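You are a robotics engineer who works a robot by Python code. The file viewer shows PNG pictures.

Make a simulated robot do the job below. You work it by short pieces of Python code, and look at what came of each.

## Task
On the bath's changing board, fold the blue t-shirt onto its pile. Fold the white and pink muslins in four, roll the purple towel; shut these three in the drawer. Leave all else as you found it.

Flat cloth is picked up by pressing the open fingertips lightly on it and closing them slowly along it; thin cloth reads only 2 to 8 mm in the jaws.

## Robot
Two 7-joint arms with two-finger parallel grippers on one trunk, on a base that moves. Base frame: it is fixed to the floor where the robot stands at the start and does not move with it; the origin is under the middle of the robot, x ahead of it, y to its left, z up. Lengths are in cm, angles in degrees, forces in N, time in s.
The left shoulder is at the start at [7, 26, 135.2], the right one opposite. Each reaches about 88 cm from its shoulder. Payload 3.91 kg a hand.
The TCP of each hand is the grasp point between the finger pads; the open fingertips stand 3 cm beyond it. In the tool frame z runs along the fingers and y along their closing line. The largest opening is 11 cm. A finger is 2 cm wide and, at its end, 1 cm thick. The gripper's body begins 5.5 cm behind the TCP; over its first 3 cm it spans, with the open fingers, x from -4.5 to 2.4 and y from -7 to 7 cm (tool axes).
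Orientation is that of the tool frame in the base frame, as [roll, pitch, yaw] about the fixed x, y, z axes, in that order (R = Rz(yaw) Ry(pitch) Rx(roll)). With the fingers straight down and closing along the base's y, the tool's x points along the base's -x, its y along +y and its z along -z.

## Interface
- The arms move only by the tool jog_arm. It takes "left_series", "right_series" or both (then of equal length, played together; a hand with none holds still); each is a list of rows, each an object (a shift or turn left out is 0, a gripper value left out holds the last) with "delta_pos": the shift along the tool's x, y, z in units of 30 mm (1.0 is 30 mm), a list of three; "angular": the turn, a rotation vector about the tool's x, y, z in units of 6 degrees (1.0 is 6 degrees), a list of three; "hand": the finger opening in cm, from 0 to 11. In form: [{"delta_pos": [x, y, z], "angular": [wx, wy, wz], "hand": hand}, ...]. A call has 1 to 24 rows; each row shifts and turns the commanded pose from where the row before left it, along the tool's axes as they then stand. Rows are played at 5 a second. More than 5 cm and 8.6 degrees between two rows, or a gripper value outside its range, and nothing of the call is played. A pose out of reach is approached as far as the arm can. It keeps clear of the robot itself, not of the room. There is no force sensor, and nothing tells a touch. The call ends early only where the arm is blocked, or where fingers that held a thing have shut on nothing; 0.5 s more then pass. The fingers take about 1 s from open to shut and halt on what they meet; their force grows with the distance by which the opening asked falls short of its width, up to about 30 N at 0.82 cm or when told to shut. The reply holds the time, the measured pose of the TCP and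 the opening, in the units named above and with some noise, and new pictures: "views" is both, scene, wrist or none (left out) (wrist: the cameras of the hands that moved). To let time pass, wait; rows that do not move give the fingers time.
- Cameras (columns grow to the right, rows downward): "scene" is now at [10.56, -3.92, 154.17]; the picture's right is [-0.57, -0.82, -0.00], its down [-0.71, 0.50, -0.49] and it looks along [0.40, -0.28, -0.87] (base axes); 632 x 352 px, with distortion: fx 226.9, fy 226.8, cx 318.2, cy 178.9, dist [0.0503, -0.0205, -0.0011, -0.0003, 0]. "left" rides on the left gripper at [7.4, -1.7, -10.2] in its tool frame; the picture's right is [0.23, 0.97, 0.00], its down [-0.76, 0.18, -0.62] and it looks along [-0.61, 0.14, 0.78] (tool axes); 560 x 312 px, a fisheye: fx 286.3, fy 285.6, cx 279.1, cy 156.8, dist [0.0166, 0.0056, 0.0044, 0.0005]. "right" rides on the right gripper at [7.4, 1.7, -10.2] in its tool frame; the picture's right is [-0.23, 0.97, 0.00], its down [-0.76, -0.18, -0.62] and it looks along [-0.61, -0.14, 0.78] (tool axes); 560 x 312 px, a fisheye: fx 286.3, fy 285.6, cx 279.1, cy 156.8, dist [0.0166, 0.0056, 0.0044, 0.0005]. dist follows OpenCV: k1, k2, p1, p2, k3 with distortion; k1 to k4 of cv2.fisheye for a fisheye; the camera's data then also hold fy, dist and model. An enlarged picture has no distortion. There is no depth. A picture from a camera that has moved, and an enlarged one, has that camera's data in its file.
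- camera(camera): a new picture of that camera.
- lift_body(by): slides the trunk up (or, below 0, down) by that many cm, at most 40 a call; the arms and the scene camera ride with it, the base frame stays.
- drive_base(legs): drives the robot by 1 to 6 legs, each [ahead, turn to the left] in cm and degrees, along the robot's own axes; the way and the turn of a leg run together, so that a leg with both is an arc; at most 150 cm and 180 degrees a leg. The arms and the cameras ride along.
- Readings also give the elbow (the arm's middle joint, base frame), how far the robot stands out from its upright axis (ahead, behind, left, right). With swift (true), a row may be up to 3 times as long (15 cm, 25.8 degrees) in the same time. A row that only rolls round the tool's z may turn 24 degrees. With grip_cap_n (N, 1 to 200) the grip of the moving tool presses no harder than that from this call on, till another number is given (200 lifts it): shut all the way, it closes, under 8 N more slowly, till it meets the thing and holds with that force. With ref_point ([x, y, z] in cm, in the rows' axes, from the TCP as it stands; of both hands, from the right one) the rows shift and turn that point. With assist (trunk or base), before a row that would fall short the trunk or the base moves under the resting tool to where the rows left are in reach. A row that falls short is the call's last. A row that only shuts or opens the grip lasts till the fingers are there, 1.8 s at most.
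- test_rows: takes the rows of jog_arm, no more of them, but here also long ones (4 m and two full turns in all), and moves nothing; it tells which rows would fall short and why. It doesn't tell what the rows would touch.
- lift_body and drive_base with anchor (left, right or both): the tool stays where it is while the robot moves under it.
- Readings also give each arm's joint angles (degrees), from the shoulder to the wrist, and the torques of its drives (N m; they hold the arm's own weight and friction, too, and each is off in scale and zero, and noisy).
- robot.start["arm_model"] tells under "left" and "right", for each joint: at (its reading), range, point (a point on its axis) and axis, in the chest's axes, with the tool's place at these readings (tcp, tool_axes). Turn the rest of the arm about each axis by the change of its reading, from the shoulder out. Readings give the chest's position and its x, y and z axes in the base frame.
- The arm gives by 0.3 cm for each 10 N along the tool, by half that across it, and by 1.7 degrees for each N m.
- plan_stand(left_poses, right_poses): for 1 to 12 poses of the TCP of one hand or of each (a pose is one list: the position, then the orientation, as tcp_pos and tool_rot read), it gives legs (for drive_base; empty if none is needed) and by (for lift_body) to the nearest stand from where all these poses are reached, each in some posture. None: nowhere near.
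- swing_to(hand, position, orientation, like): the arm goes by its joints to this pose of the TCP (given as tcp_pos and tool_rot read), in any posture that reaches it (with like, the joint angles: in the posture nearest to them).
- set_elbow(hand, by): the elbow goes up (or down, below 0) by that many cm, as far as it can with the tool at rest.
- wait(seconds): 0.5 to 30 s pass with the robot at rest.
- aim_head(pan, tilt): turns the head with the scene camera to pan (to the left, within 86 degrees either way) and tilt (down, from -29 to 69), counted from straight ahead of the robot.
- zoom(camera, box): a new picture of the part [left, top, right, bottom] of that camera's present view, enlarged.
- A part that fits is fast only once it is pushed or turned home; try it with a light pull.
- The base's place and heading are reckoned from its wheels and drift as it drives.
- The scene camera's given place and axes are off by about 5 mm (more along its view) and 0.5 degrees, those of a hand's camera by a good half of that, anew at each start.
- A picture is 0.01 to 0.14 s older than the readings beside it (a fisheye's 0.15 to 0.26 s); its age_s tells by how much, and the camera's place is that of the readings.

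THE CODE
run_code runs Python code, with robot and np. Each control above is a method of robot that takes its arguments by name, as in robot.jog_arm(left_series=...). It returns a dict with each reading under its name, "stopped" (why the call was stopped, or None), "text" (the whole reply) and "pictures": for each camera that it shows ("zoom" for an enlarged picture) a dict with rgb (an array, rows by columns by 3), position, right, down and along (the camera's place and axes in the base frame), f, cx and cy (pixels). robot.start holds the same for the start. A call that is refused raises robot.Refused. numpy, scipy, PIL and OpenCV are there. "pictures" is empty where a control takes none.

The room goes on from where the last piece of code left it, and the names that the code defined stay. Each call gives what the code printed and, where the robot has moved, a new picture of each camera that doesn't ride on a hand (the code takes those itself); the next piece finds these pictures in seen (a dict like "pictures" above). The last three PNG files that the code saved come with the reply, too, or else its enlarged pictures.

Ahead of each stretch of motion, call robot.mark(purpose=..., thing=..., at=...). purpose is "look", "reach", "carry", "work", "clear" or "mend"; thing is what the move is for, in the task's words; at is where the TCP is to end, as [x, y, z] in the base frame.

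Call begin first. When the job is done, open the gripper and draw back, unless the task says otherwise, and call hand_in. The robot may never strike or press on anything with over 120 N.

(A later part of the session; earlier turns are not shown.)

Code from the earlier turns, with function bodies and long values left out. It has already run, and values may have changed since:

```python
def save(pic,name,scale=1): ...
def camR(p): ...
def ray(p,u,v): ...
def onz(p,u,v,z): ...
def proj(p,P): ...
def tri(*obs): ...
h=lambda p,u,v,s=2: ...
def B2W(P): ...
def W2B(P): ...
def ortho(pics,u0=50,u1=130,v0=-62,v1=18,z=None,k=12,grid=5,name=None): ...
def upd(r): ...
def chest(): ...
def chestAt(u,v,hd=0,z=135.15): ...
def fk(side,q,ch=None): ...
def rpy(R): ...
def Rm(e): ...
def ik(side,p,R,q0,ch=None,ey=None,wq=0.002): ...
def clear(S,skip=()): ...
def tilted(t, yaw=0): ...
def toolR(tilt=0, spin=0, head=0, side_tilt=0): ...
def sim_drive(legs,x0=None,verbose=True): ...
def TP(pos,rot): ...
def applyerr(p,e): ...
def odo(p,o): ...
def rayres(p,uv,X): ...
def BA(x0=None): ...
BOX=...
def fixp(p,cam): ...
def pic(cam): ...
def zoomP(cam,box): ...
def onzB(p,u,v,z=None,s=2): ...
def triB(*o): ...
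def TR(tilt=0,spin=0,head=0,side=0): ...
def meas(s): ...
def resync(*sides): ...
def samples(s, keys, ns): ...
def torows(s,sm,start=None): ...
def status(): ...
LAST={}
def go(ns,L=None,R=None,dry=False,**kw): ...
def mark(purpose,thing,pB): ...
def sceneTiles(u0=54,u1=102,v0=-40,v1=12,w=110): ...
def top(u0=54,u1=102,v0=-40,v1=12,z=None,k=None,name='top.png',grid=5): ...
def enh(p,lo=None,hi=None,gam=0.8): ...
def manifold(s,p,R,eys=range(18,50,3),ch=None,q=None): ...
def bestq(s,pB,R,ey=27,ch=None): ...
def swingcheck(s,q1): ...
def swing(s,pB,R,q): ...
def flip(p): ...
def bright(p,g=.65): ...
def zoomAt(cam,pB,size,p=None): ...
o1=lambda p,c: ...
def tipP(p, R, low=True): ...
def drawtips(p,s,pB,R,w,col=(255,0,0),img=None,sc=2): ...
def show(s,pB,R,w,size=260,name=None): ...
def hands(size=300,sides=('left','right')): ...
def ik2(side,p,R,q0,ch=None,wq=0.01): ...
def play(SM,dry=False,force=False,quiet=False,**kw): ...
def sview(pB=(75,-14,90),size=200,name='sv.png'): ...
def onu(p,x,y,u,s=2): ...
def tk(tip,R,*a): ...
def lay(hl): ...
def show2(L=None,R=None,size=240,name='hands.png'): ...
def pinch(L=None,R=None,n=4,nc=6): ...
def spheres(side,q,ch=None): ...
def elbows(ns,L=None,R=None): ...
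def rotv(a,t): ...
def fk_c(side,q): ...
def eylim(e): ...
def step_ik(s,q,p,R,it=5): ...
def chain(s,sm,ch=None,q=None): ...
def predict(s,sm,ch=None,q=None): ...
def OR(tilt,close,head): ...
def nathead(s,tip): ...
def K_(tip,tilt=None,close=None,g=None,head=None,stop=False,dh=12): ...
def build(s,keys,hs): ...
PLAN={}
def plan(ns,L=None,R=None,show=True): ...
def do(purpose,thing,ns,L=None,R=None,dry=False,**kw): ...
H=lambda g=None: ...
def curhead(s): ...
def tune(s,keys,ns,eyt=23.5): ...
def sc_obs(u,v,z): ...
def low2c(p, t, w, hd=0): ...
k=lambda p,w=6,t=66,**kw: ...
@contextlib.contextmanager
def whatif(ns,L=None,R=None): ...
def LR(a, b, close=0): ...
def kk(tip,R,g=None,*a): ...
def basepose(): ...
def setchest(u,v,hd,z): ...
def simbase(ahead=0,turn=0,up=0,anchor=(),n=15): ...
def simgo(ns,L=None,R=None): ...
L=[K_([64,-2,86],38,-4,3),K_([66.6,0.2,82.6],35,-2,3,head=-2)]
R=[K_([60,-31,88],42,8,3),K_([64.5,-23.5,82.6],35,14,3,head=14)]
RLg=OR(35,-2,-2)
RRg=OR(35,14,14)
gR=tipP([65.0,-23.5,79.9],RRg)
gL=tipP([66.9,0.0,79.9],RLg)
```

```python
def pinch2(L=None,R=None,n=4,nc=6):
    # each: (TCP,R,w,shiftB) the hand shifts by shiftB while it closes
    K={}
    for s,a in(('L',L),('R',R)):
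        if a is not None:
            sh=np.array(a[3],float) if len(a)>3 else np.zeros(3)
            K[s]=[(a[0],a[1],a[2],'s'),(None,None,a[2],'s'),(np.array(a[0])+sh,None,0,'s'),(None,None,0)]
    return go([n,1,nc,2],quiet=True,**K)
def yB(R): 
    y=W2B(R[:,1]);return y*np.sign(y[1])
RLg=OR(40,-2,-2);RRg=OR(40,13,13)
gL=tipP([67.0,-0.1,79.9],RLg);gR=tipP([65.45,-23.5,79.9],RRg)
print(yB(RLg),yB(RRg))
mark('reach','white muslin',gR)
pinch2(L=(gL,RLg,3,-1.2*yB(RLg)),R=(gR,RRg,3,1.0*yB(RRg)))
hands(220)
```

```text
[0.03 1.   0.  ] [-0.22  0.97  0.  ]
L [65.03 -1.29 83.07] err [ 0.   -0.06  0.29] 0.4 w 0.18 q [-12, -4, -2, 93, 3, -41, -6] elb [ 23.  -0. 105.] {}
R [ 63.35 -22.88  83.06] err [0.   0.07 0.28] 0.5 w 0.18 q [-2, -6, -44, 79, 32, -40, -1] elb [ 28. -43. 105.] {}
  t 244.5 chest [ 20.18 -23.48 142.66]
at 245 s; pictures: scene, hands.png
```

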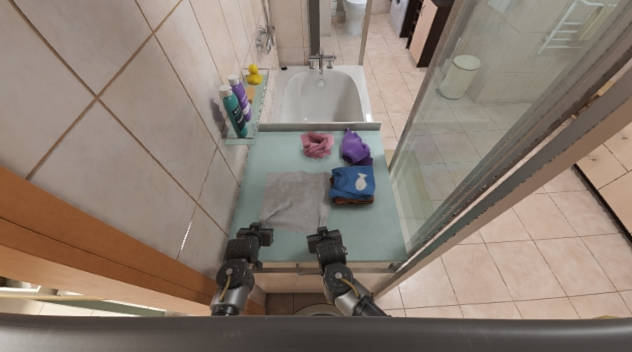

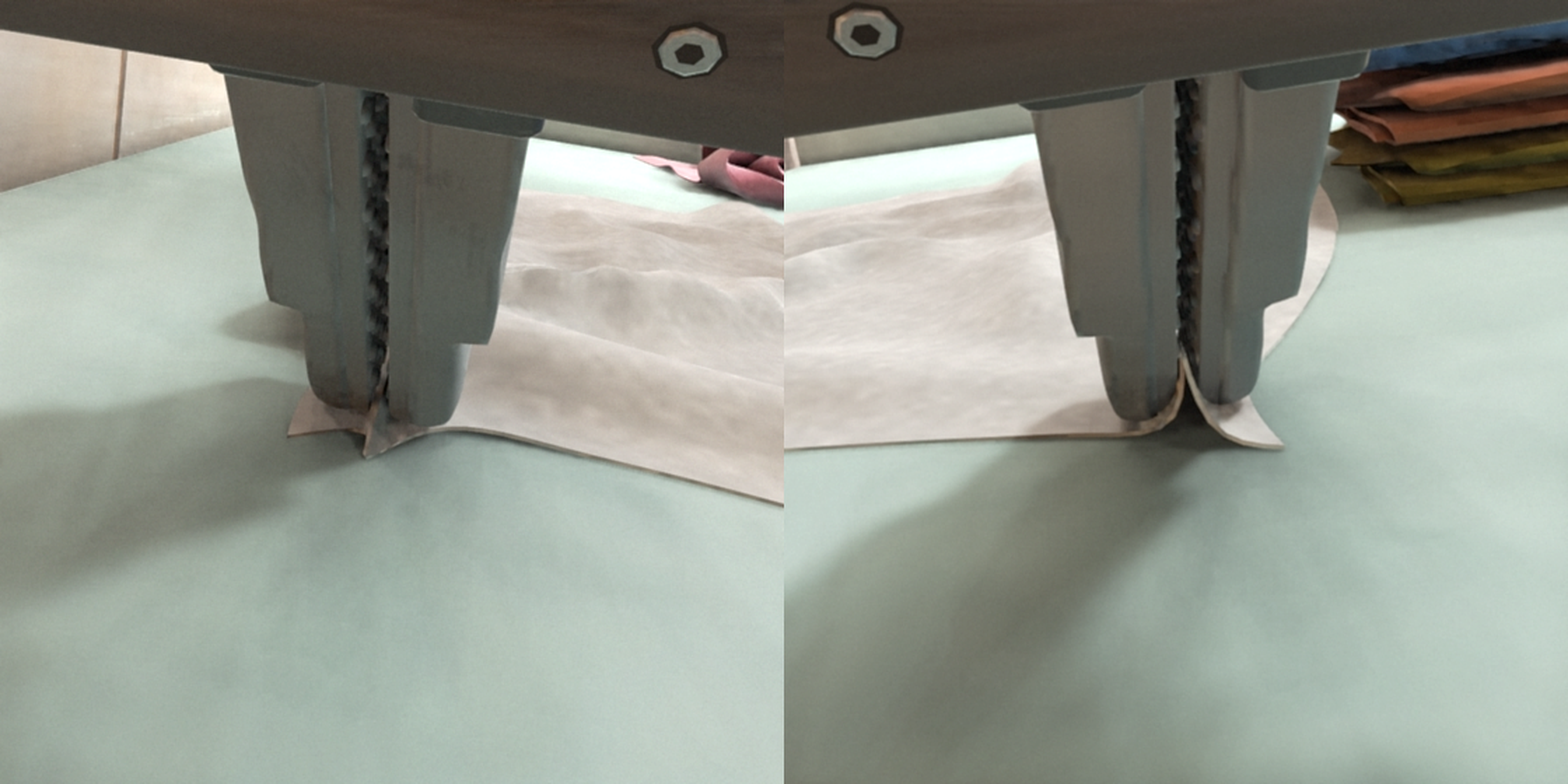

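```python
L=[K_([61,-0.8,86.5],37,-2,0),K_([52.5,0,93.5],30,0,0)]
R=[K_([60,-22,86.5],37,11,0),K_([52.5,-21.2,93.5],30,8,0)]
do('work','white muslin',[6,7],L,R,dry=True)
with whatif(PLAN['ns'],PLAN['L'],PLAN['R']):
    L2=[K_([60,0,93],15,0,0),K_([67.5,0,88.5],3,0,0),K_([71.5,0,82.5],-5,0,0)]
    R2=[K_([60,-21.2,93],15,6,0),K_([67.5,-21.2,88.5],3,4,0),K_([71.5,-21.2,82.5],-5,3,0)]
    plan([5,5,5],L2,R2)
    for s,K in(('left',PLAN['L']),('right',PLAN['R'])):
        Q,e,w=predict(s,samples(s,K,[5,5,5]));print(np.round(Q[-1]),e,w)
print([(j['range']) for j in robot.start['arm_model']['left']['joints']] if 'joints' in robot.start['arm_model']['left'] else robot.start['arm_model']['left'])
```

```text
L heads [-4, -5]
R heads [33, 50]
left ey [23, 23, 23, 23, 23, 23, 23] J5 [3, 3, 2, 1, 1, 1, 0] {} 0.01
right ey [20, 21, 22, 22, 22, 23, 25] J5 [30, 25, 18, 16, 18, 26, 32] {} 0.0
rows 13 max step 1.9 cm 2.8 deg
  left q [-30, -4, -1, 134, 0, -74, -3] ikerr 0.01 dq 4 maxJ5 3 elb [ 11.  -0. 109.] {}
  right q [-9, 2, -50, 120, 32, -81, 7] ikerr 0.00 dq 4 maxJ5 32 elb [ 23. -48. 105.] {}
  test: every row is in reach
L heads [-6, -4, -3]
R heads [36, 30, 27]
left ey [22, 22, 23, 23, 24, 25, 25, 25] J5 [-14, -14, -13, -13, -13, -13, -12, -12] {} 0.03
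right ey [26, 26, 23, 20, 18, 16, 16, 15] J5 [35, 36, 35, 34, 5, -27, -57, -39] {'pile': (3.1, 14)} 0.9
[ 19.  -1.  -1.  70. -12. -94.  12.] 0.02729649704469829 {}
[ 39. -15. -31.  33. -39. -76.  67.] 0.9004897696954114 {'pile': (3.1, 14)}
{'at': [16.51, -7.57, -51.6, 97.67, 19.79, -115.13, 33.43], 'range': [[-66.0, 170.0], [-23.0, 147.0], [-147.0, 147.0], [2.0, 144.0], [-84.0, 84.0], [-115.0, 115.0], [-172.0, 172.0]], 'point': [[6.98, 18.81, 0.0], [6.98, 26.05, 0.0], [10.18, 24.55, -10.79], [19.41, 18.65, -35.1], [32.66, 0.46, -28.63], [38.51, -3.41, -25.33], [38.51, -3.41, -30.83]], 'axis': [[0.0, -1.0, 0.0002], [0.9587, 0.0001, 0.2843], [-0.2819, 0.1319, 0.9503], [-0.7746, -0.6158, -0.1443], [-0.3549, 0.2344, 0.905], [-0.5515, -0.8341, -0.0002], [-0.0007, 0.0002, 1.0]], 'slides': [False, False, False, False, False, False, False], 'tcp': [38.52, -3.41, -44.33], 'tool_axes': [[-1.0, 0.0007, -0.0007], [0.0007, 1.0, -0.0002], [0.0007, -0.0002, -1.0]]}
at 245 s; pictures: scene
```

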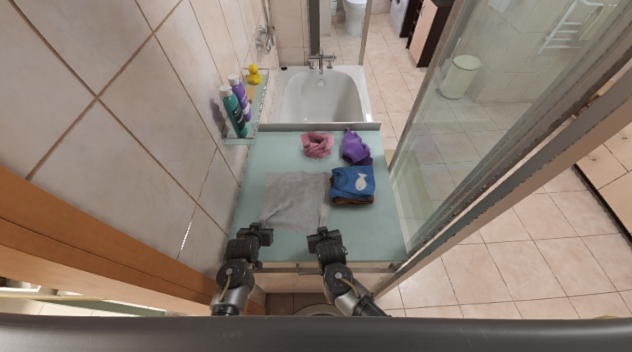

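```python
L=[K_([61,-0.8,86.5],39,-2,0),K_([52.5,0,93.5],36,0,0)]
R=[K_([60,-22,86.5],39,12,0),K_([52.5,-21.2,93.5],36,10,0)]
KL,KR=plan([6,7],L,R)
with whatif([6,7],KL,KR):
  for te in (25,18,10):
    print('--',te)
    L2=[K_([60,0,93],31,0,0),K_([67.5,0,88.5],(31+te)/2,0,0),K_([71.5,0,82.5],te,0,0)]
    R2=[K_([60,-21.2,93],32,10,0),K_([67.5,-21.2,88.5],(32+te)/2,8,0),K_([71.5,-21.2,82.5],te,6,0)]
    plan([5,5,5],L2,R2)
    for s,K in(('left',PLAN['L']),('right',PLAN['R'])):
        Q,e,w=predict(s,samples(s,K,[5,5,5]));print(np.round(Q[-1]),e,w)
```

```text
L heads [-3, -4]
R heads [30, 45]
left ey [23, 23, 23, 23, 23, 23, 24] J5 [3, 3, 2, 2, 1, 1, 1] {} 0.01
right ey [20, 21, 22, 23, 23, 23, 23] J5 [30, 27, 22, 20, 20, 23, 28] {} 0.0
-- 25
L heads [-5, -5, -4]
R heads [38, 29, 29]
left ey [24, 23, 24, 24, 24, 24, 24, 24] J5 [1, 1, 5, 5, 4, 4, 4, 3] {} 0.0
right ey [23, 23, 22, 20, 20, 20, 20, 20] J5 [30, 35, 36, 34, 25, 15, 7, 2] {} 0.0
[  1.  -4.   1.  90.   3. -67.  -5.] 0.004093672061128723 {}
[ 13.  -7. -35.  74.   2. -63.  28.] 0.0006212970505555049 {}
-- 18
L heads [-5, -5, -5]
R heads [38, 30, 29]
left ey [24, 23, 24, 24, 24, 24, 24, 24] J5 [1, 2, 7, 7, 7, 7, 7, 7] {} 0.01
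right ey [23, 23, 22, 20, 20, 20, 20, 19] J5 [30, 34, 36, 34, 24, 11, -1, -5] {} 0.0
[  5.  -3.  -1.  88.   7. -75.  -6.] 0.006644069125468236 {}
[ 17.  -8. -35.  69.  -5. -70.  35.] 0.0011484535298693958 {}
-- 10
L heads [-5, -6, -6]
R heads [39, 32, 29]
left ey [23, 23, 24, 25, 24, 24, 24, 24] J5 [1, 2, 9, 11, 11, 11, 10, 10] {} 0.0
right ey [23, 22, 22, 20, 20, 20, 19, 18] J5 [29, 32, 33, 33, 19, -1, -14, -18] {} 0.0
[ 10.  -2.  -3.  83.  10. -83.  -7.] 0.0029666699232712927 {}
[ 23.  -9. -33.  62. -18. -75.  46.] 0.003494722974014935 {}
at 245 s; pictures: none, as the robot has not moved
```

```python
do('work','white muslin',[6,7],L,R)
top(48,100,-40,12)
hands(300)
```

```text
L heads [-3, -4]
R heads [30, 45]
left ey [23, 23, 23, 23, 23, 23, 24] J5 [3, 3, 2, 2, 1, 1, 1] {} 0.01
right ey [20, 21, 22, 23, 23, 23, 23] J5 [30, 27, 22, 20, 20, 23, 28] {} 0.0
rows 13 max step 1.9 cm 2.3 deg
  left q [-34, -4, -1, 134, 1, -64, -3] ikerr 0.01 dq 4 maxJ5 3 elb [  9.   0. 110.] {}
  right q [-17, -1, -44, 120, 28, -70, 0] ikerr 0.00 dq 4 maxJ5 30 elb [ 18. -47. 106.] {}
  test: every row is in reach
L [50.68  0.11 96.58] err [-0.06 -0.    0.13] 0.1 w 0.18 q [-34, -3, -2, 134, 1, -64, -3] elb [  9.   0. 110.] {}
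R [ 51.22 -22.4   96.35] err [-0.02  0.04 -0.01] 0.2 w 0.18 q [-16, 0, -46, 120, 30, -70, -1] elb [ 19. -47. 106.] {}
  t 247.6 chest [ 20.3  -23.46 142.64]
at 248 s; pictures: scene, top.png, hands.png
```

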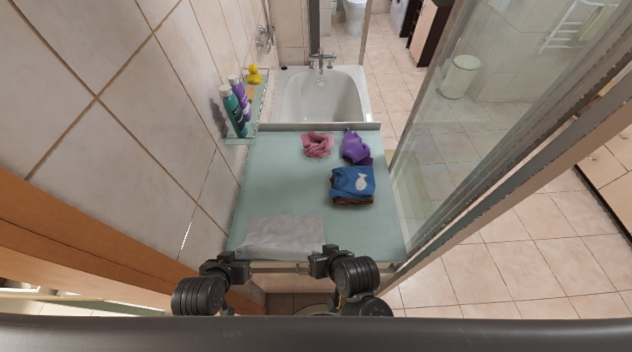

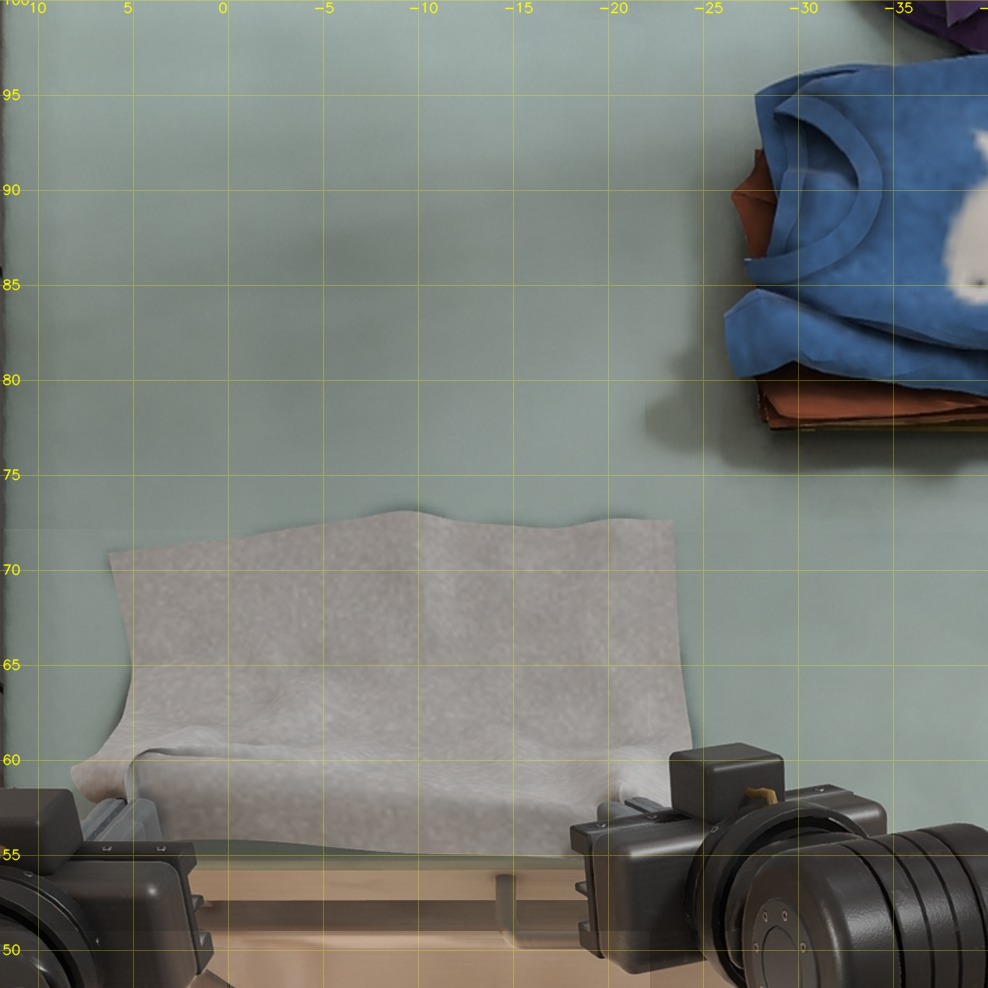

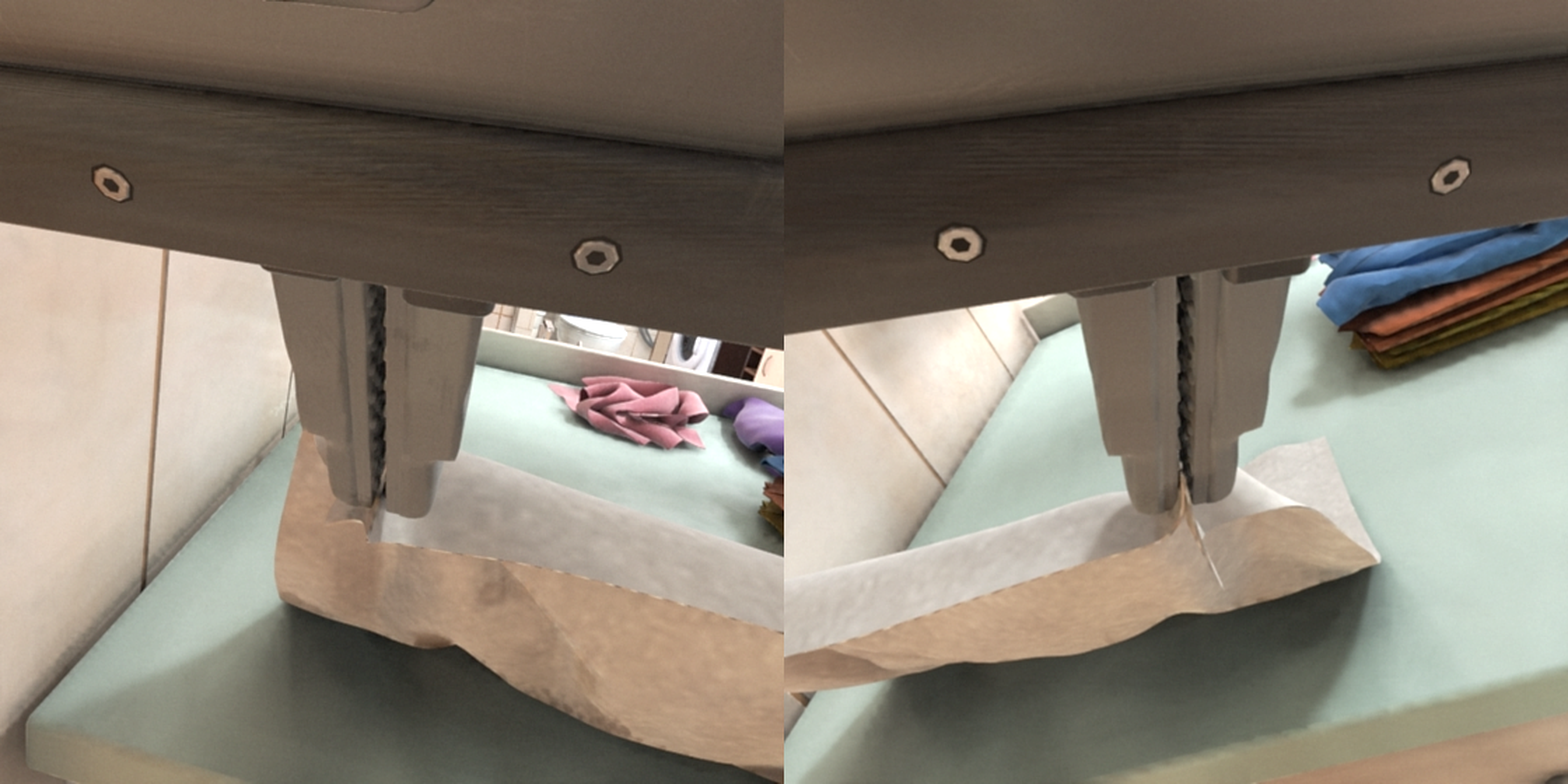

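```python
L=[K_([55.2,1.0,90.8],30,2,0),K_([61,1.5,88],22,3,0),K_([65.1,1.7,83.5],15,3,0)]
R=[K_([56.2,-20.2,90.8],32,10,0),K_([62.2,-19.7,88],24,8,0),K_([66.4,-19.5,83.5],17,6,0)]
do('work','white muslin',[4,5,5],L,R)
top(48,84,-30,12)
hands(300)
```

```text
L heads [-3, -3, -4]
R heads [42, 33, 32]
left ey [24, 24, 24, 24, 25, 25, 25] J5 [1, 2, 4, 6, 6, 6, 6] {'wall': (3.1, 13)} 0.0
right ey [23, 22, 21, 21, 20, 20, 20] J5 [28, 27, 29, 35, 34, 18, 3] {} 0.0
rows 14 max step 1.5 cm 2.1 deg
  left q [-3, -2, 0, 99, 6, -81, -3] ikerr 0.00 dq 4 maxJ5 6 elb [ 28.   1. 105.] {'wall': (3.1, 13)}
  right q [12, -7, -40, 79, -2, -76, 37] ikerr 0.00 dq 9 maxJ5 36 elb [ 37. -43. 107.] {}
  test: every row is in reach
L [64.32  1.74 86.68] err [-0.01 -0.    0.05] 0.2 w 0.18 q [-3, -1, 0, 100, 4, -81, -1] elb [ 28.   2. 105.] {'wall': (3.0, 13)}
R [ 65.69 -19.96  86.65] err [0.03 0.01 0.05] 0.3 w 0.18 q [11, -8, -40, 79, 4, -76, 31] elb [ 37. -42. 107.] {}
  t 251.9 chest [ 20.32 -23.45 142.69]
at 252 s; pictures: scene, top.png, hands.png
```

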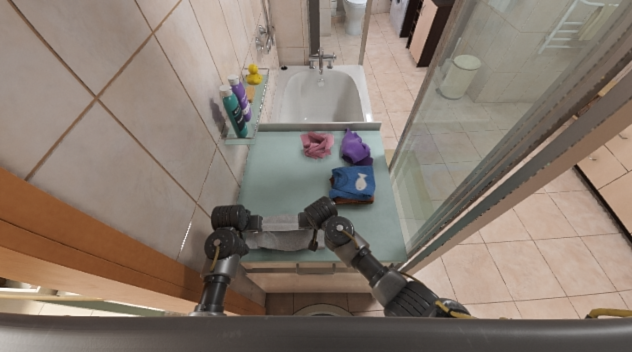

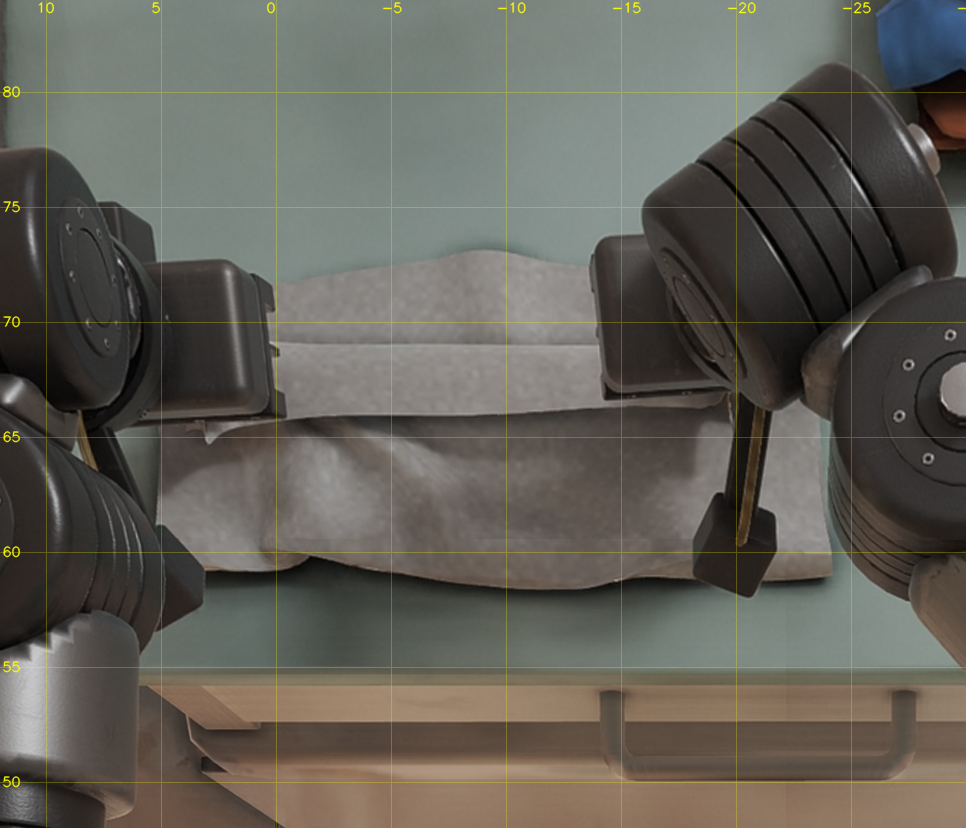

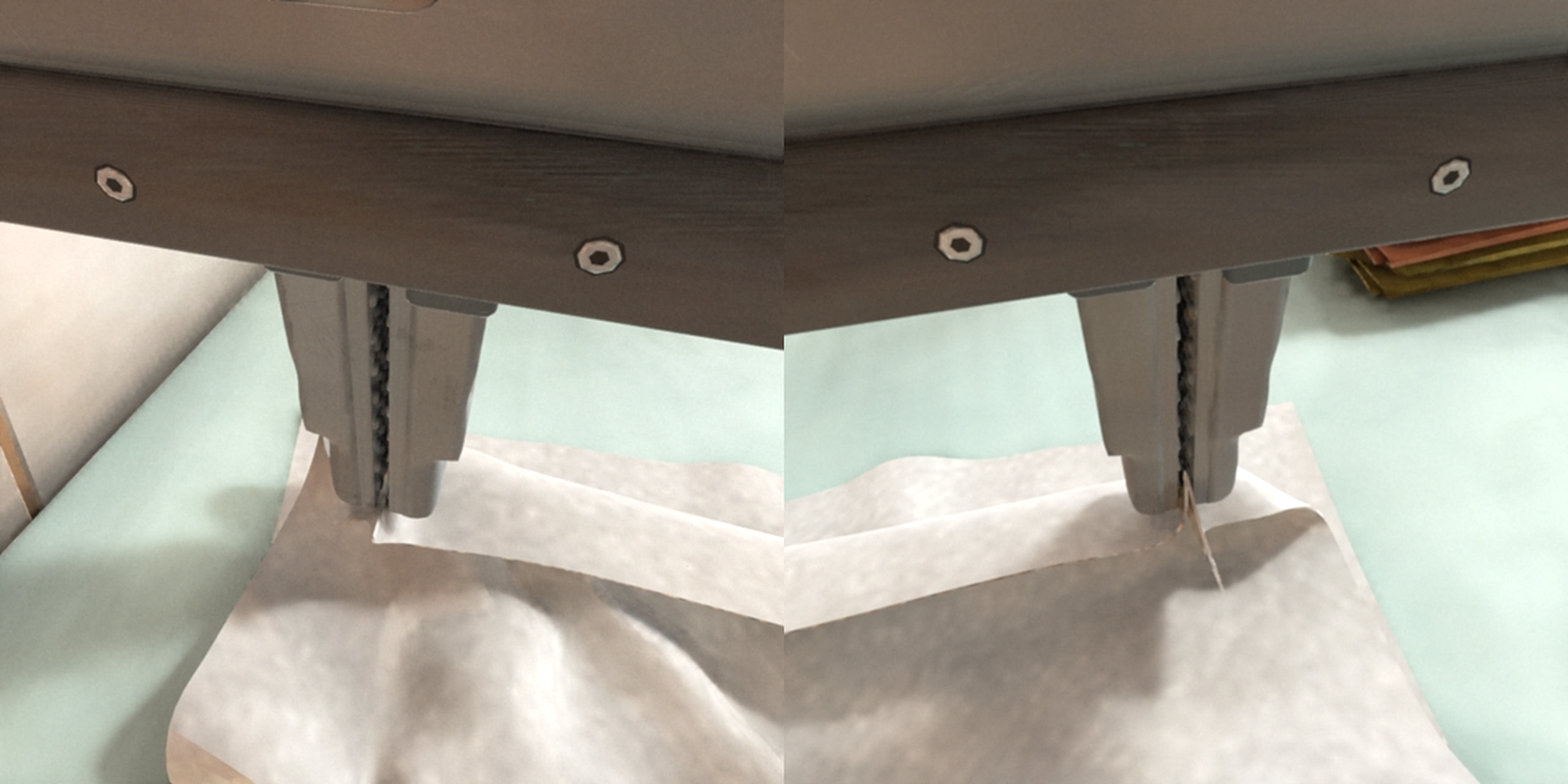

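```python
L=[K_([63.2,1.7,84.2],11,3,0,head=-4,stop=True),H(2.5),K_([63.5,1.7,88],16,3,3,head=-4)]
R=[K_([65.3,-19.5,84.0],15,6,0,head=32,stop=True),H(2.5),K_([65.3,-19.5,88],20,6,3,head=32)]
do('work','white muslin',[3,3,4],L,R)
top(48,84,-30,12)
hands(300)
```

```text
L heads [-4, -4]
R heads [32, 32]
left ey [25, 26, 26, 26, 25] J5 [5, 5, 5, 5, 5] {'wall': (3.0, 13)} 0.01
right ey [20, 20, 20, 20, 21] J5 [-2, -2, -3, 0, 0] {} 0.0
rows 10 max step 1.3 cm 1.8 deg
  left q [-6, -1, -1, 110, 5, -88, -1] ikerr 0.01 dq 3 maxJ5 5 elb [ 27.   2. 105.] {'wall': (3.0, 13)}
  right q [10, -4, -43, 91, 0, -81, 37] ikerr 0.00 dq 6 maxJ5 3 elb [ 36. -45. 106.] {}
  test: every row is in reach
L [62.64  1.81 91.09] err [-0.03  0.05 -0.04] 0.2 w 3.08 q [-6, -1, -1, 110, 5, -88, -1] elb [ 27.   2. 105.] {'wall': (3.0, 13)}
R [ 64.44 -20.03  91.08] err [ 0.01  0.02 -0.02] 0.3 w 3.06 q [10, -5, -43, 90, 6, -82, 32] elb [ 36. -44. 106.] {}
  t 255.1 chest [ 20.32 -23.41 142.69]
at 255 s; pictures: scene, top.png, hands.png
```

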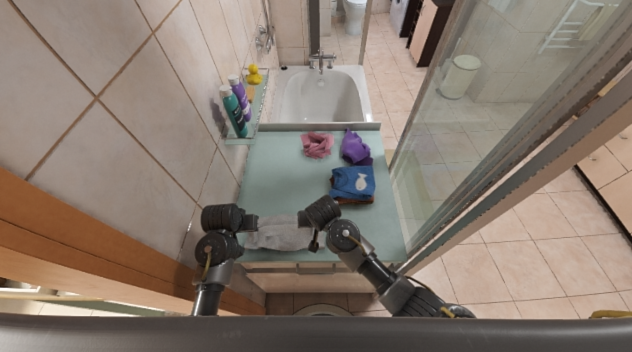

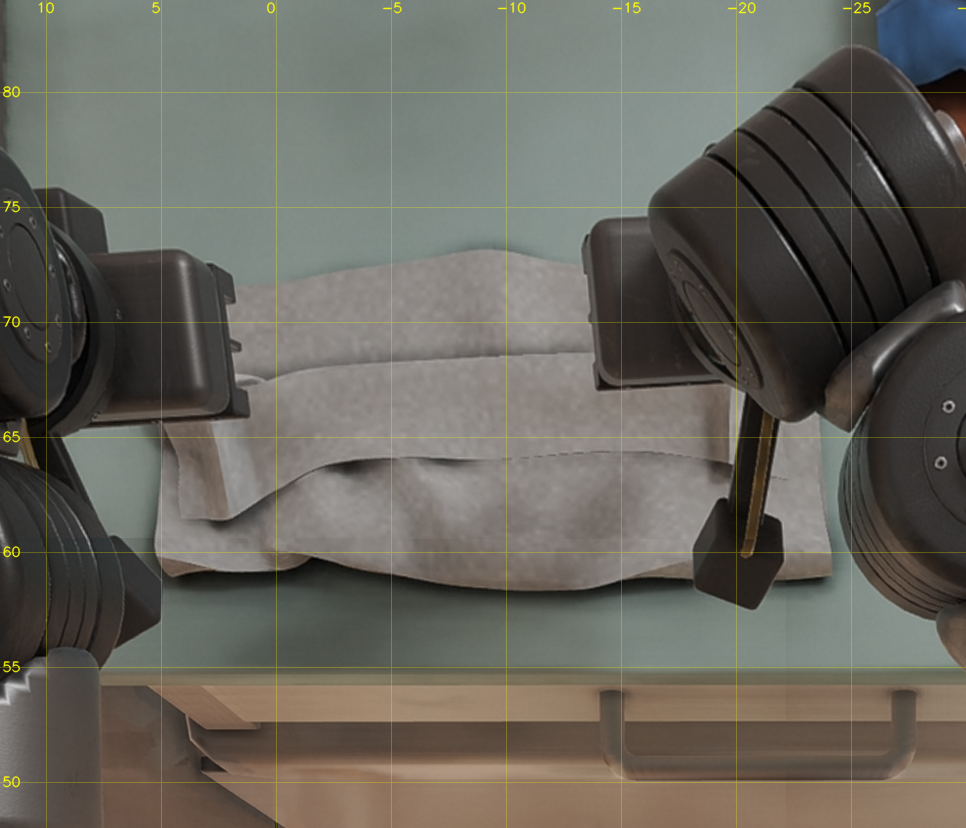

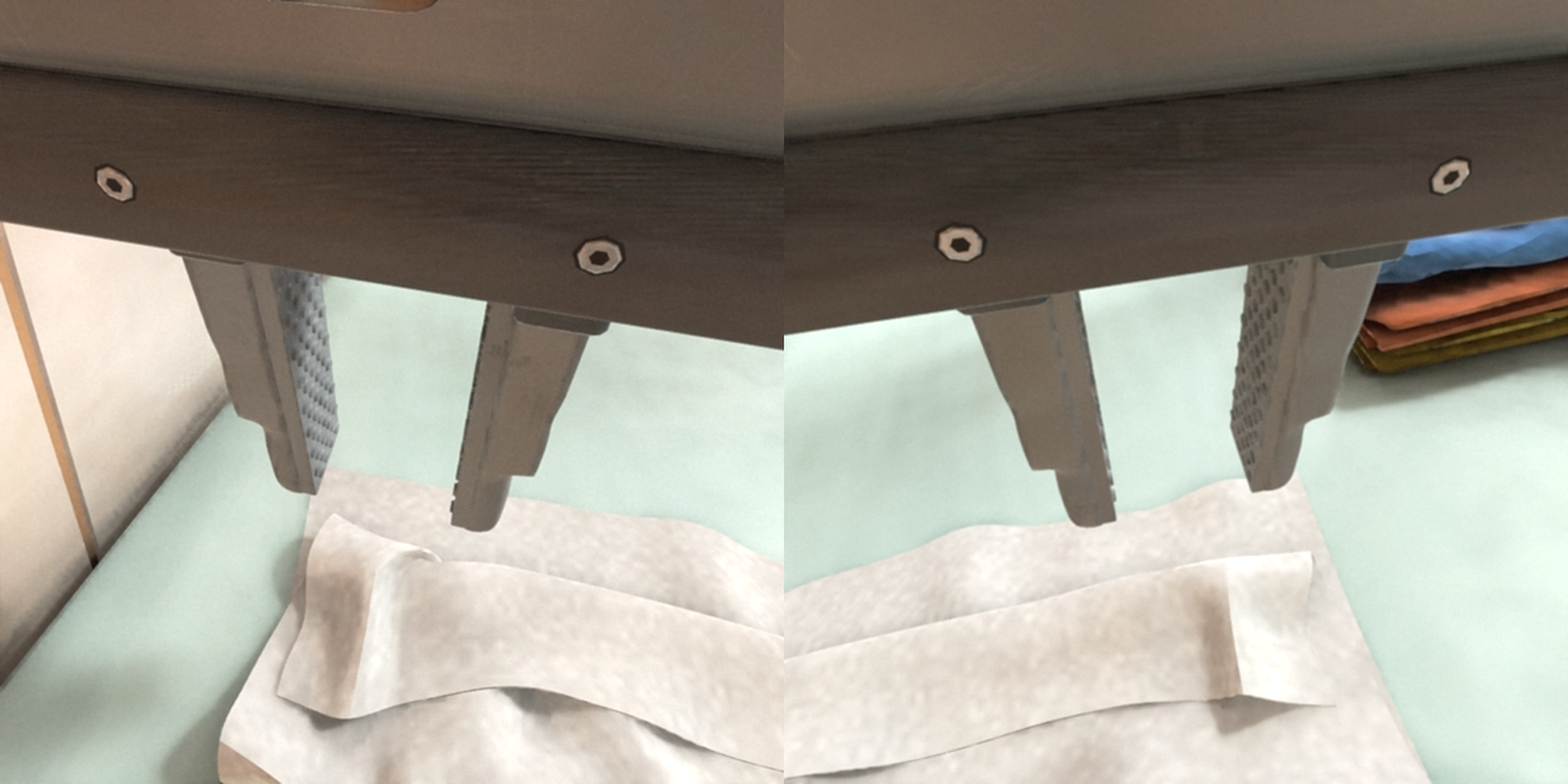

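```python
z=sview((64,-9,80),110,'sv.png')
print(z['rgb'].shape)
a=bright(flip(pic('left')),.9);b=bright(flip(pic('right')),.9)
save(np.vstack([a,b]),'full.png',2.4)
```

```text
(351, 632, 3)
at 255 s; pictures: sv.png, full.png
```

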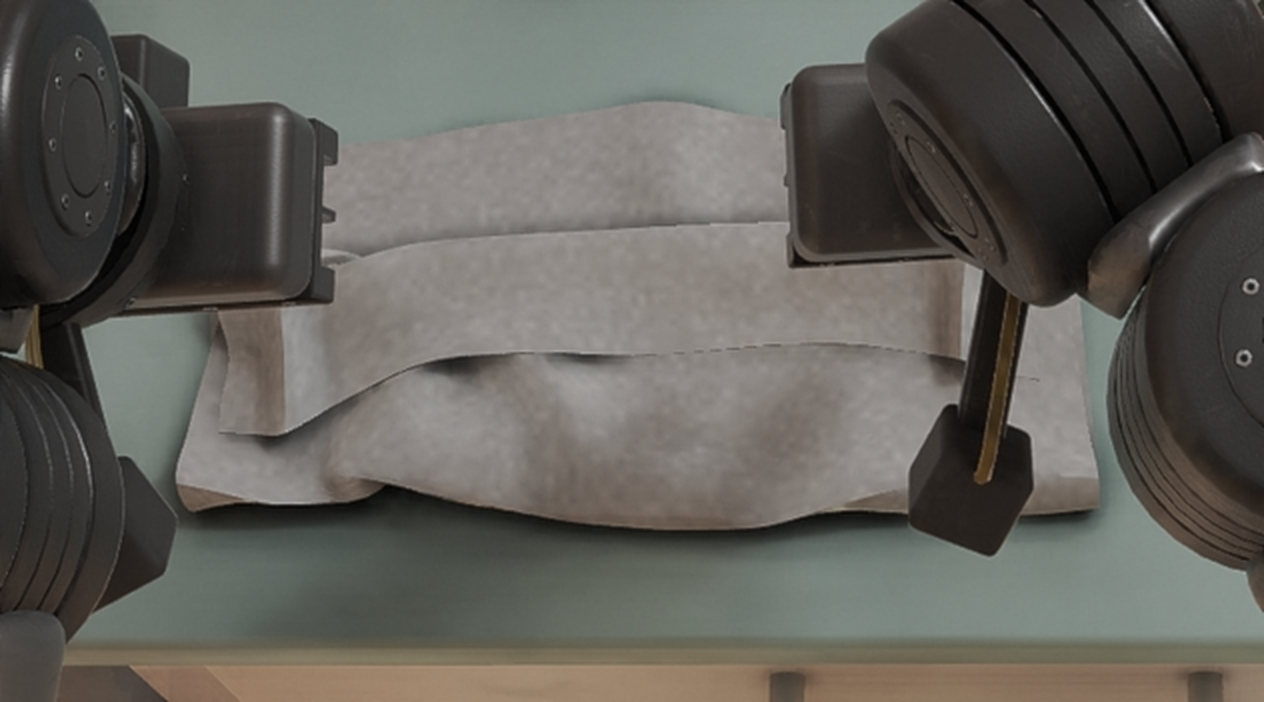

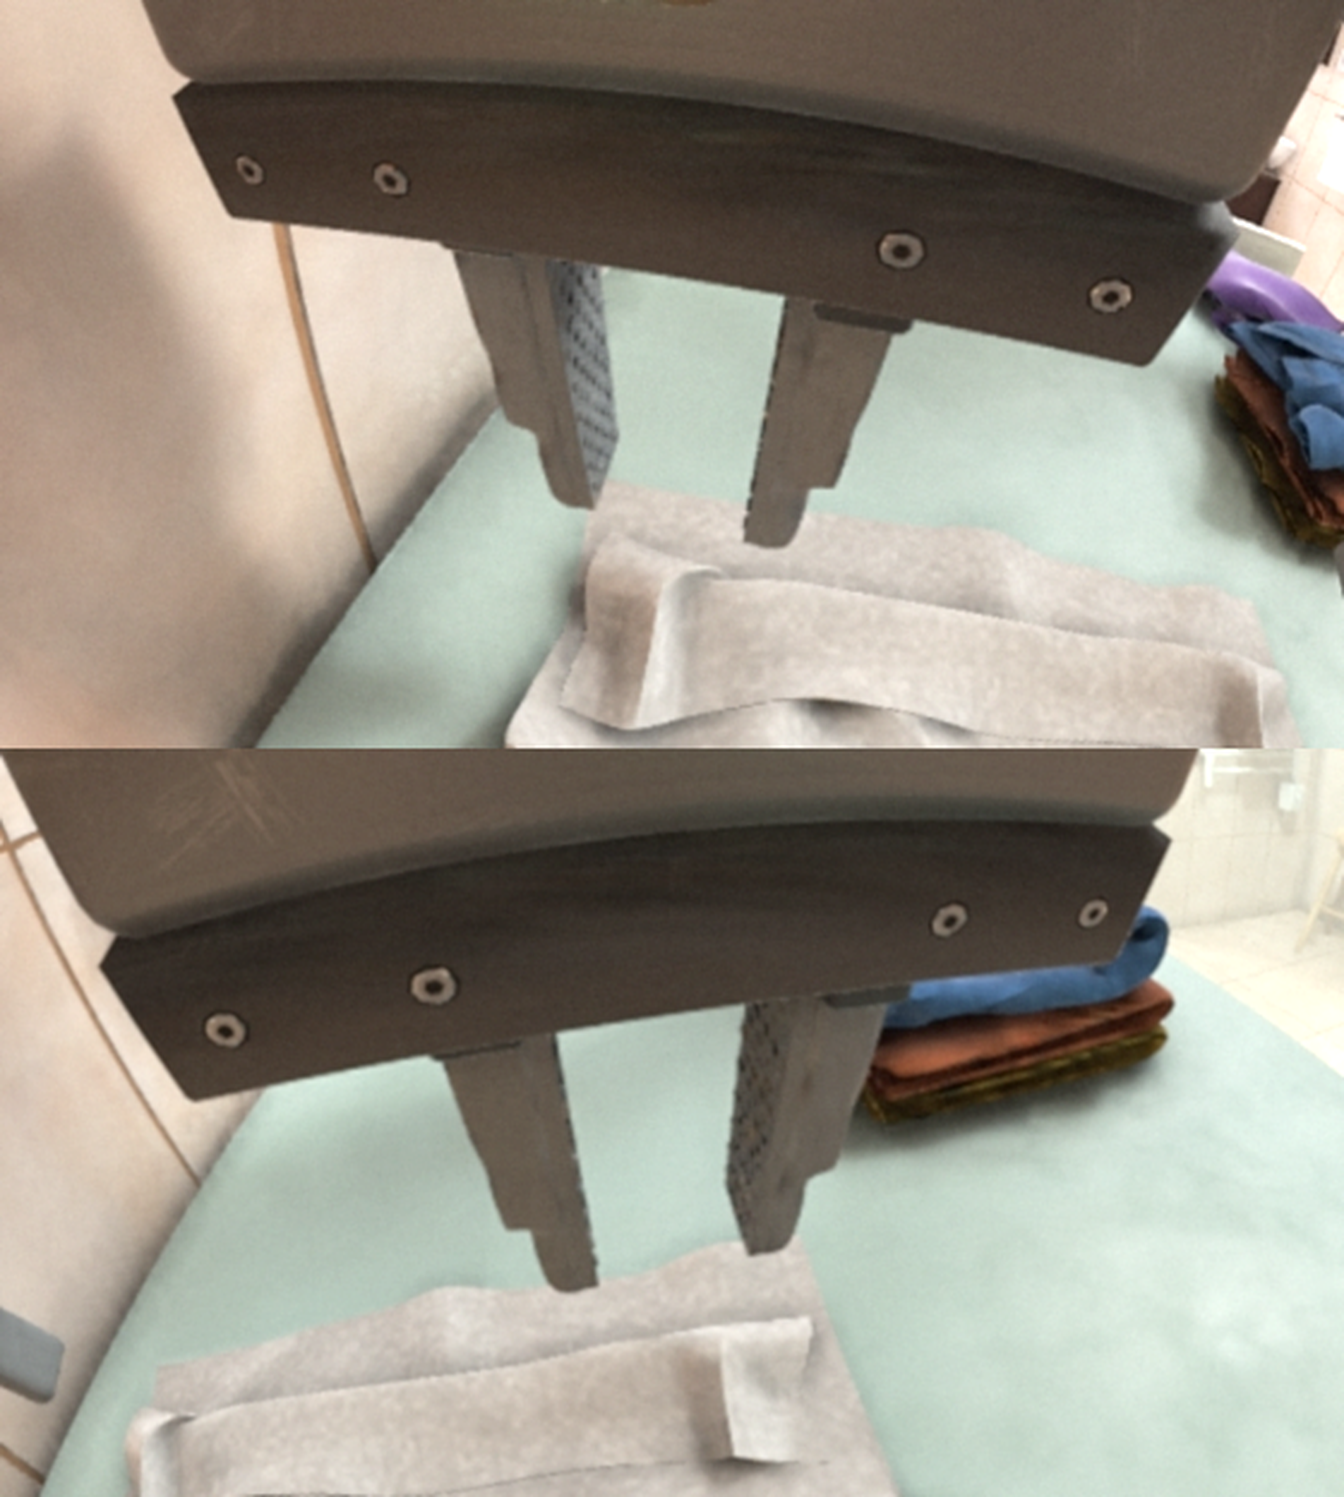

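```python
S=LAST['sv'];A=LAST['left'];Bp=LAST['right']
print('L corner',triB((S,221,432),(A,278,696,1.4)))
print('L tent',triB((S,283,434),(A,349,717,1.4)))
print('R tent',triB((S,962,358),(Bp,454,694,1.4)))
print('R corner',triB((S,1039,380),(Bp,551,705,1.4)))
def curve3(p1,c1,s1,p2,c2,s2):
    # for each point of curve 1 find where its ray meets curve 2
    c2=np.array(c2,float);t=np.linspace(0,len(c2)-1,300);C=np.stack([np.interp(t,range(len(c2)),c2[:,i]) for i in(0,1)],1)
    for x,y in c1:
        best=None
        for zz in np.arange(79.5,90,.05):
            X=onzB(p1,x,y,zz,s1);q=(proj(p2,B2W(X))[0]+.5)*s2-.5;d=np.linalg.norm(C-q,axis=1).min()
            if best is None or d<best[0]: best=(d,X)
        print(best[1].round(1),round(best[0],1))
print('edge L');curve3(S,[(330,408),(380,380),(440,360),(520,352),(600,355)],2,A,[(349,717),(400,704),(460,691),(510,686),(560,690),(620,703),(700,728),(783,762)],1.4)
print('edge R');curve3(S,[(680,350),(750,347),(820,343),(900,348),(940,354)],2,Bp,[(0,777),(66,765),(166,741),(266,714),(330,703),(400,699),(454,694)],1.4)
print('bend');curve3(S,[(400,246),(500,233),(600,229)],2,A,[(440,560),(520,566),(600,587),(700,614),(783,637)],1.4)
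curve3(S,[(660,226),(720,223),(780,222)],2,Bp,[(0,658),(100,634),(216,606),(300,580),(400,562),(440,560)],1.4)
```

```text
L corner (array([61.15,  3.76, 80.41]), array([0.09, 0.09]))
L tent (array([60.73,  1.46, 81.5 ]), array([0.05, 0.05]))
R tent (array([ 63.19, -19.69,  81.39]), array([0.15, 0.15]))
R corner (array([ 63.4 , -22.25,  79.03]), array([0.02, 0.02]))
edge L
[60.5 -0.8 84.7] 0.1
[62.5 -1.3 81.4] 6.3
[63.9 -2.7 79.5] 0.7
[63.4 -5.7 81.6] 0.1
[63.1 -8.4 82. ] 0.2
edge R
[ 63.6 -10.8  81.1] 0.4
[ 63.7 -13.   81.2] 0.3
[ 64.1 -15.2  80.4] 0.1
[ 64.3 -17.7  79.5] 0.9
[ 64.  -19.1  79.8] 0.1
bend
[67.3 -1.2 80.9] 0.3
[67.8 -4.4 80.9] 0.3
[67.9 -7.7 80.8] 0.3
[67.9 -9.8 81.1] 0.6
[ 68.  -11.7  81. ] 0.4
[ 67.9 -13.8  81.4] 0.2
at 255 s; pictures: none, as the robot has not moved
```

```python
RLg=OR(35,3,3);RRg=OR(35,14,14)
L=[K_([67,2.6,86.5],27,3,3,head=0),K_([70.4,3.4,82.9],35,3,3,head=3)]
R=[K_([68.5,-20.2,86.5],30,10,3,head=23),K_([71.7,-20.8,82.9],35,14,3,head=14)]
if do('mend','white muslin',[4,4],L,R,dry=True):
    pass
```

```text
L heads [0, 3]
R heads [23, 14]
left ey [25, 25, 25, 25] J5 [5, 4, 4, 4] {'wall': (1.9, 13)} 0.0
right ey [21, 24, 25, 24] J5 [6, 9, 12, 16] {} 0.0
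rows 8 max step 1.5 cm 3.4 deg
  left q [-5, -2, 1, 95, 4, -55, -3] ikerr 0.00 dq 5 maxJ5 5 elb [ 27.   2. 105.] {'wall': (1.9, 13)}
  right q [19, 1, -61, 75, 17, -58, 33] ikerr 0.00 dq 4 maxJ5 17 elb [ 41. -48. 107.] {}
  test: every row is in reach
at 255 s; pictures: scene
```

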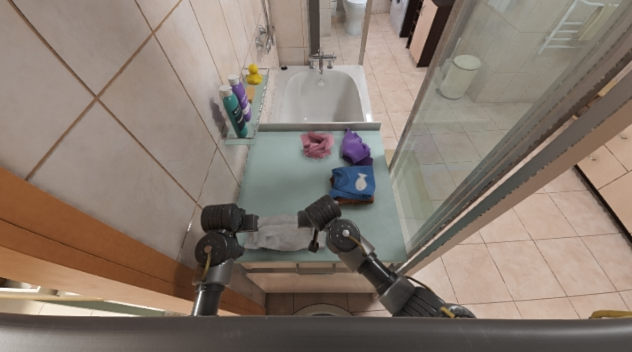

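```python
do('mend','white muslin',[4,4],L,R)
gL=tipP([70.7,3.5,79.9],RLg);gR=tipP([72.0,-20.8,79.9],RRg)
show2((gL,RLg,3),(gR,RRg,3),200)
```

```text
L heads [0, 3]
R heads [23, 14]
left ey [25, 25, 25, 25] J5 [5, 4, 4, 4] {'wall': (1.9, 13)} 0.0
right ey [21, 24, 25, 24] J5 [6, 9, 12, 16] {} 0.0
rows 8 max step 1.5 cm 3.4 deg
  left q [-5, -2, 1, 95, 4, -55, -3] ikerr 0.00 dq 5 maxJ5 5 elb [ 27.   2. 105.] {'wall': (1.9, 13)}
  right q [19, 1, -61, 75, 17, -58, 33] ikerr 0.00 dq 4 maxJ5 17 elb [ 41. -48. 107.] {}
  test: every row is in reach
L [68.69  3.35 85.87] err [ 0.01  0.04 -0.  ] 0.3 w 3.08 q [-5, -2, 2, 95, 4, -55, -3] elb [ 27.   1. 105.] {'wall': (1.8, 13)}
R [ 70.07 -21.24  85.87] err [ 0.04 -0.02 -0.  ] 0.2 w 3.06 q [18, 1, -61, 75, 18, -58, 32] elb [ 41. -48. 107.] {}
  t 257.1 chest [ 20.32 -23.46 142.69]
at 257 s; pictures: scene, hands.png
```

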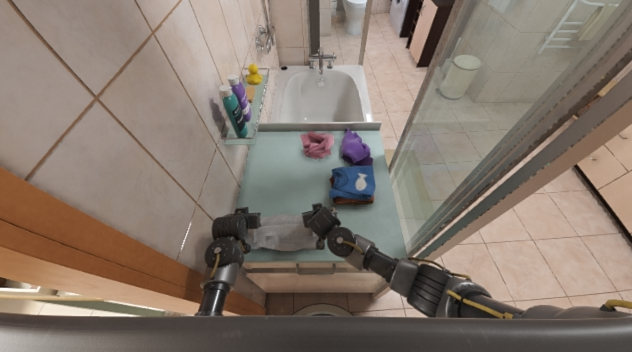

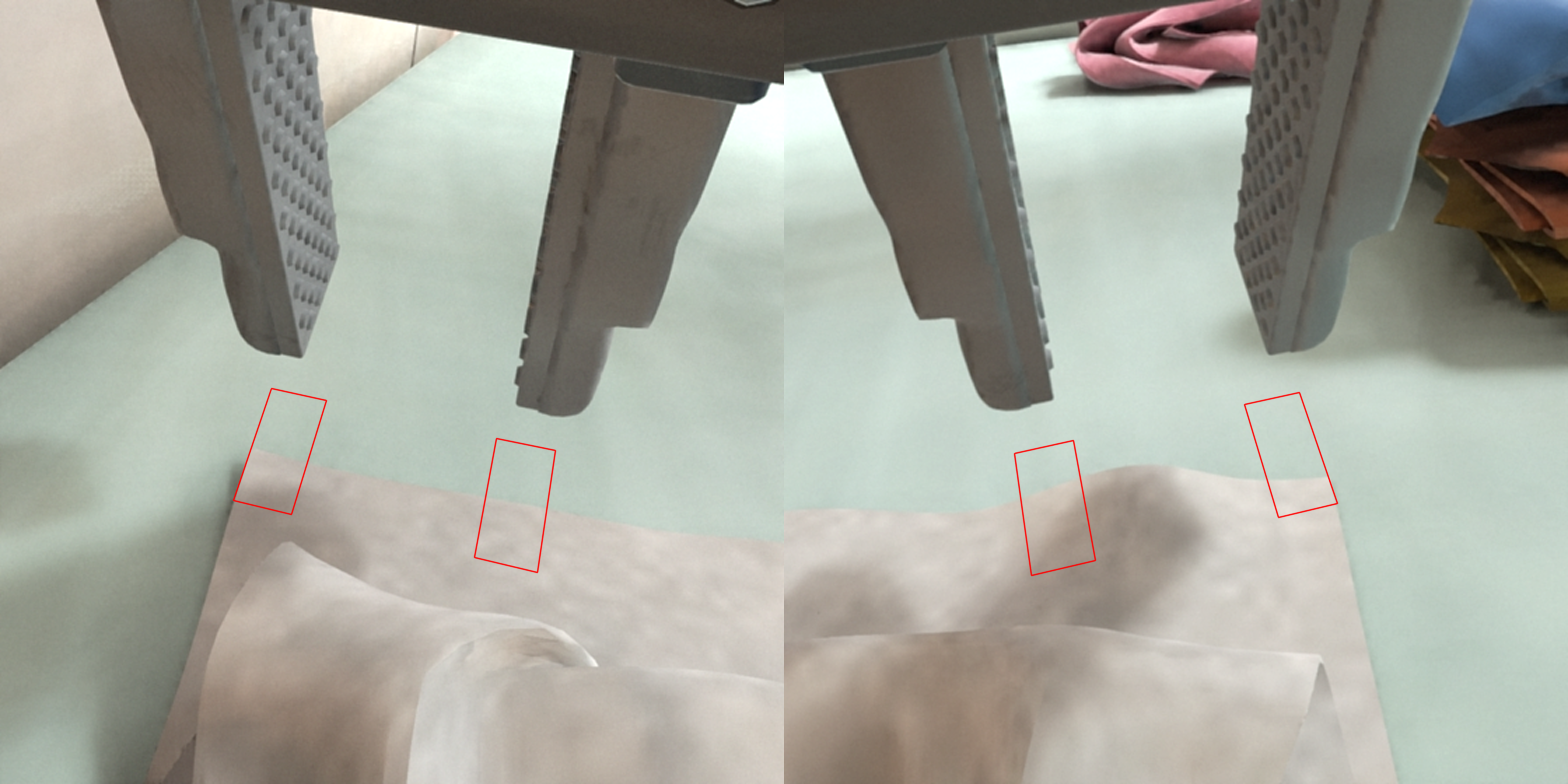

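```python
gL=tipP([70.6,3.5,79.9],RLg);gR=tipP([71.7,-20.8,79.9],RRg)
mark('mend','white muslin',gR)
pinch2(L=(gL,RLg,3,-1.2*yB(RLg)),R=(gR,RRg,3,1.0*yB(RRg)))
hands(220)
L=[K_([70,1.7,90],45,2,0),K_([71,1.3,102],55,0,0),K_([73.5,1.2,111.5],60,0,0)]
R=[K_([70.5,-20.2,90],45,12,0),K_([71,-20.6,102],55,10,0),K_([73.5,-20.7,111.5],60,8,0)]
do('mend','white muslin',[6,5,5],L,R,dry=True)
```

```text
L [68.9   2.29 83.17] err [-0.05  0.08  0.3 ] 0.4 w 0.18 q [-4, -3, 1, 89, 5, -49, -4] elb [ 28.   1. 105.] {'wall': (2.9, 13)}
R [ 69.79 -20.27  83.16] err [-0.   -0.03  0.29] 0.5 w 0.0 q [18, -2, -61, 67, 18, -52, 33] elb [ 40. -46. 107.] {}
  t 260.9 chest [ 20.18 -23.5  142.66]
L heads [1, -1, -1]
R heads [39, 39, 35]
left ey [24, 24, 24, 24, 24, 24, 24, 24] J5 [5, 4, 3, 2, 1, 1, 1, 1] {'wall': (3.0, 13)} 0.01
right ey [23, 26, 27, 28, 28, 28, 27, 26] J5 [15, 4, -8, -13, -16, -17, -18, -22] {} 0.0
rows 16 max step 2.5 cm 4.2 deg
  left q [-1, -4, 0, 134, 1, -72, -4] ikerr 0.01 dq 4 maxJ5 5 elb [ 29.  -0. 105.] {'wall': (3.0, 13)}
  right q [14, 2, -31, 119, -24, -68, 55] ikerr 0.00 dq 6 maxJ5 24 elb [ 39. -49. 107.] {}
  test: every row is in reach
at 261 s; pictures: scene, hands.png
```

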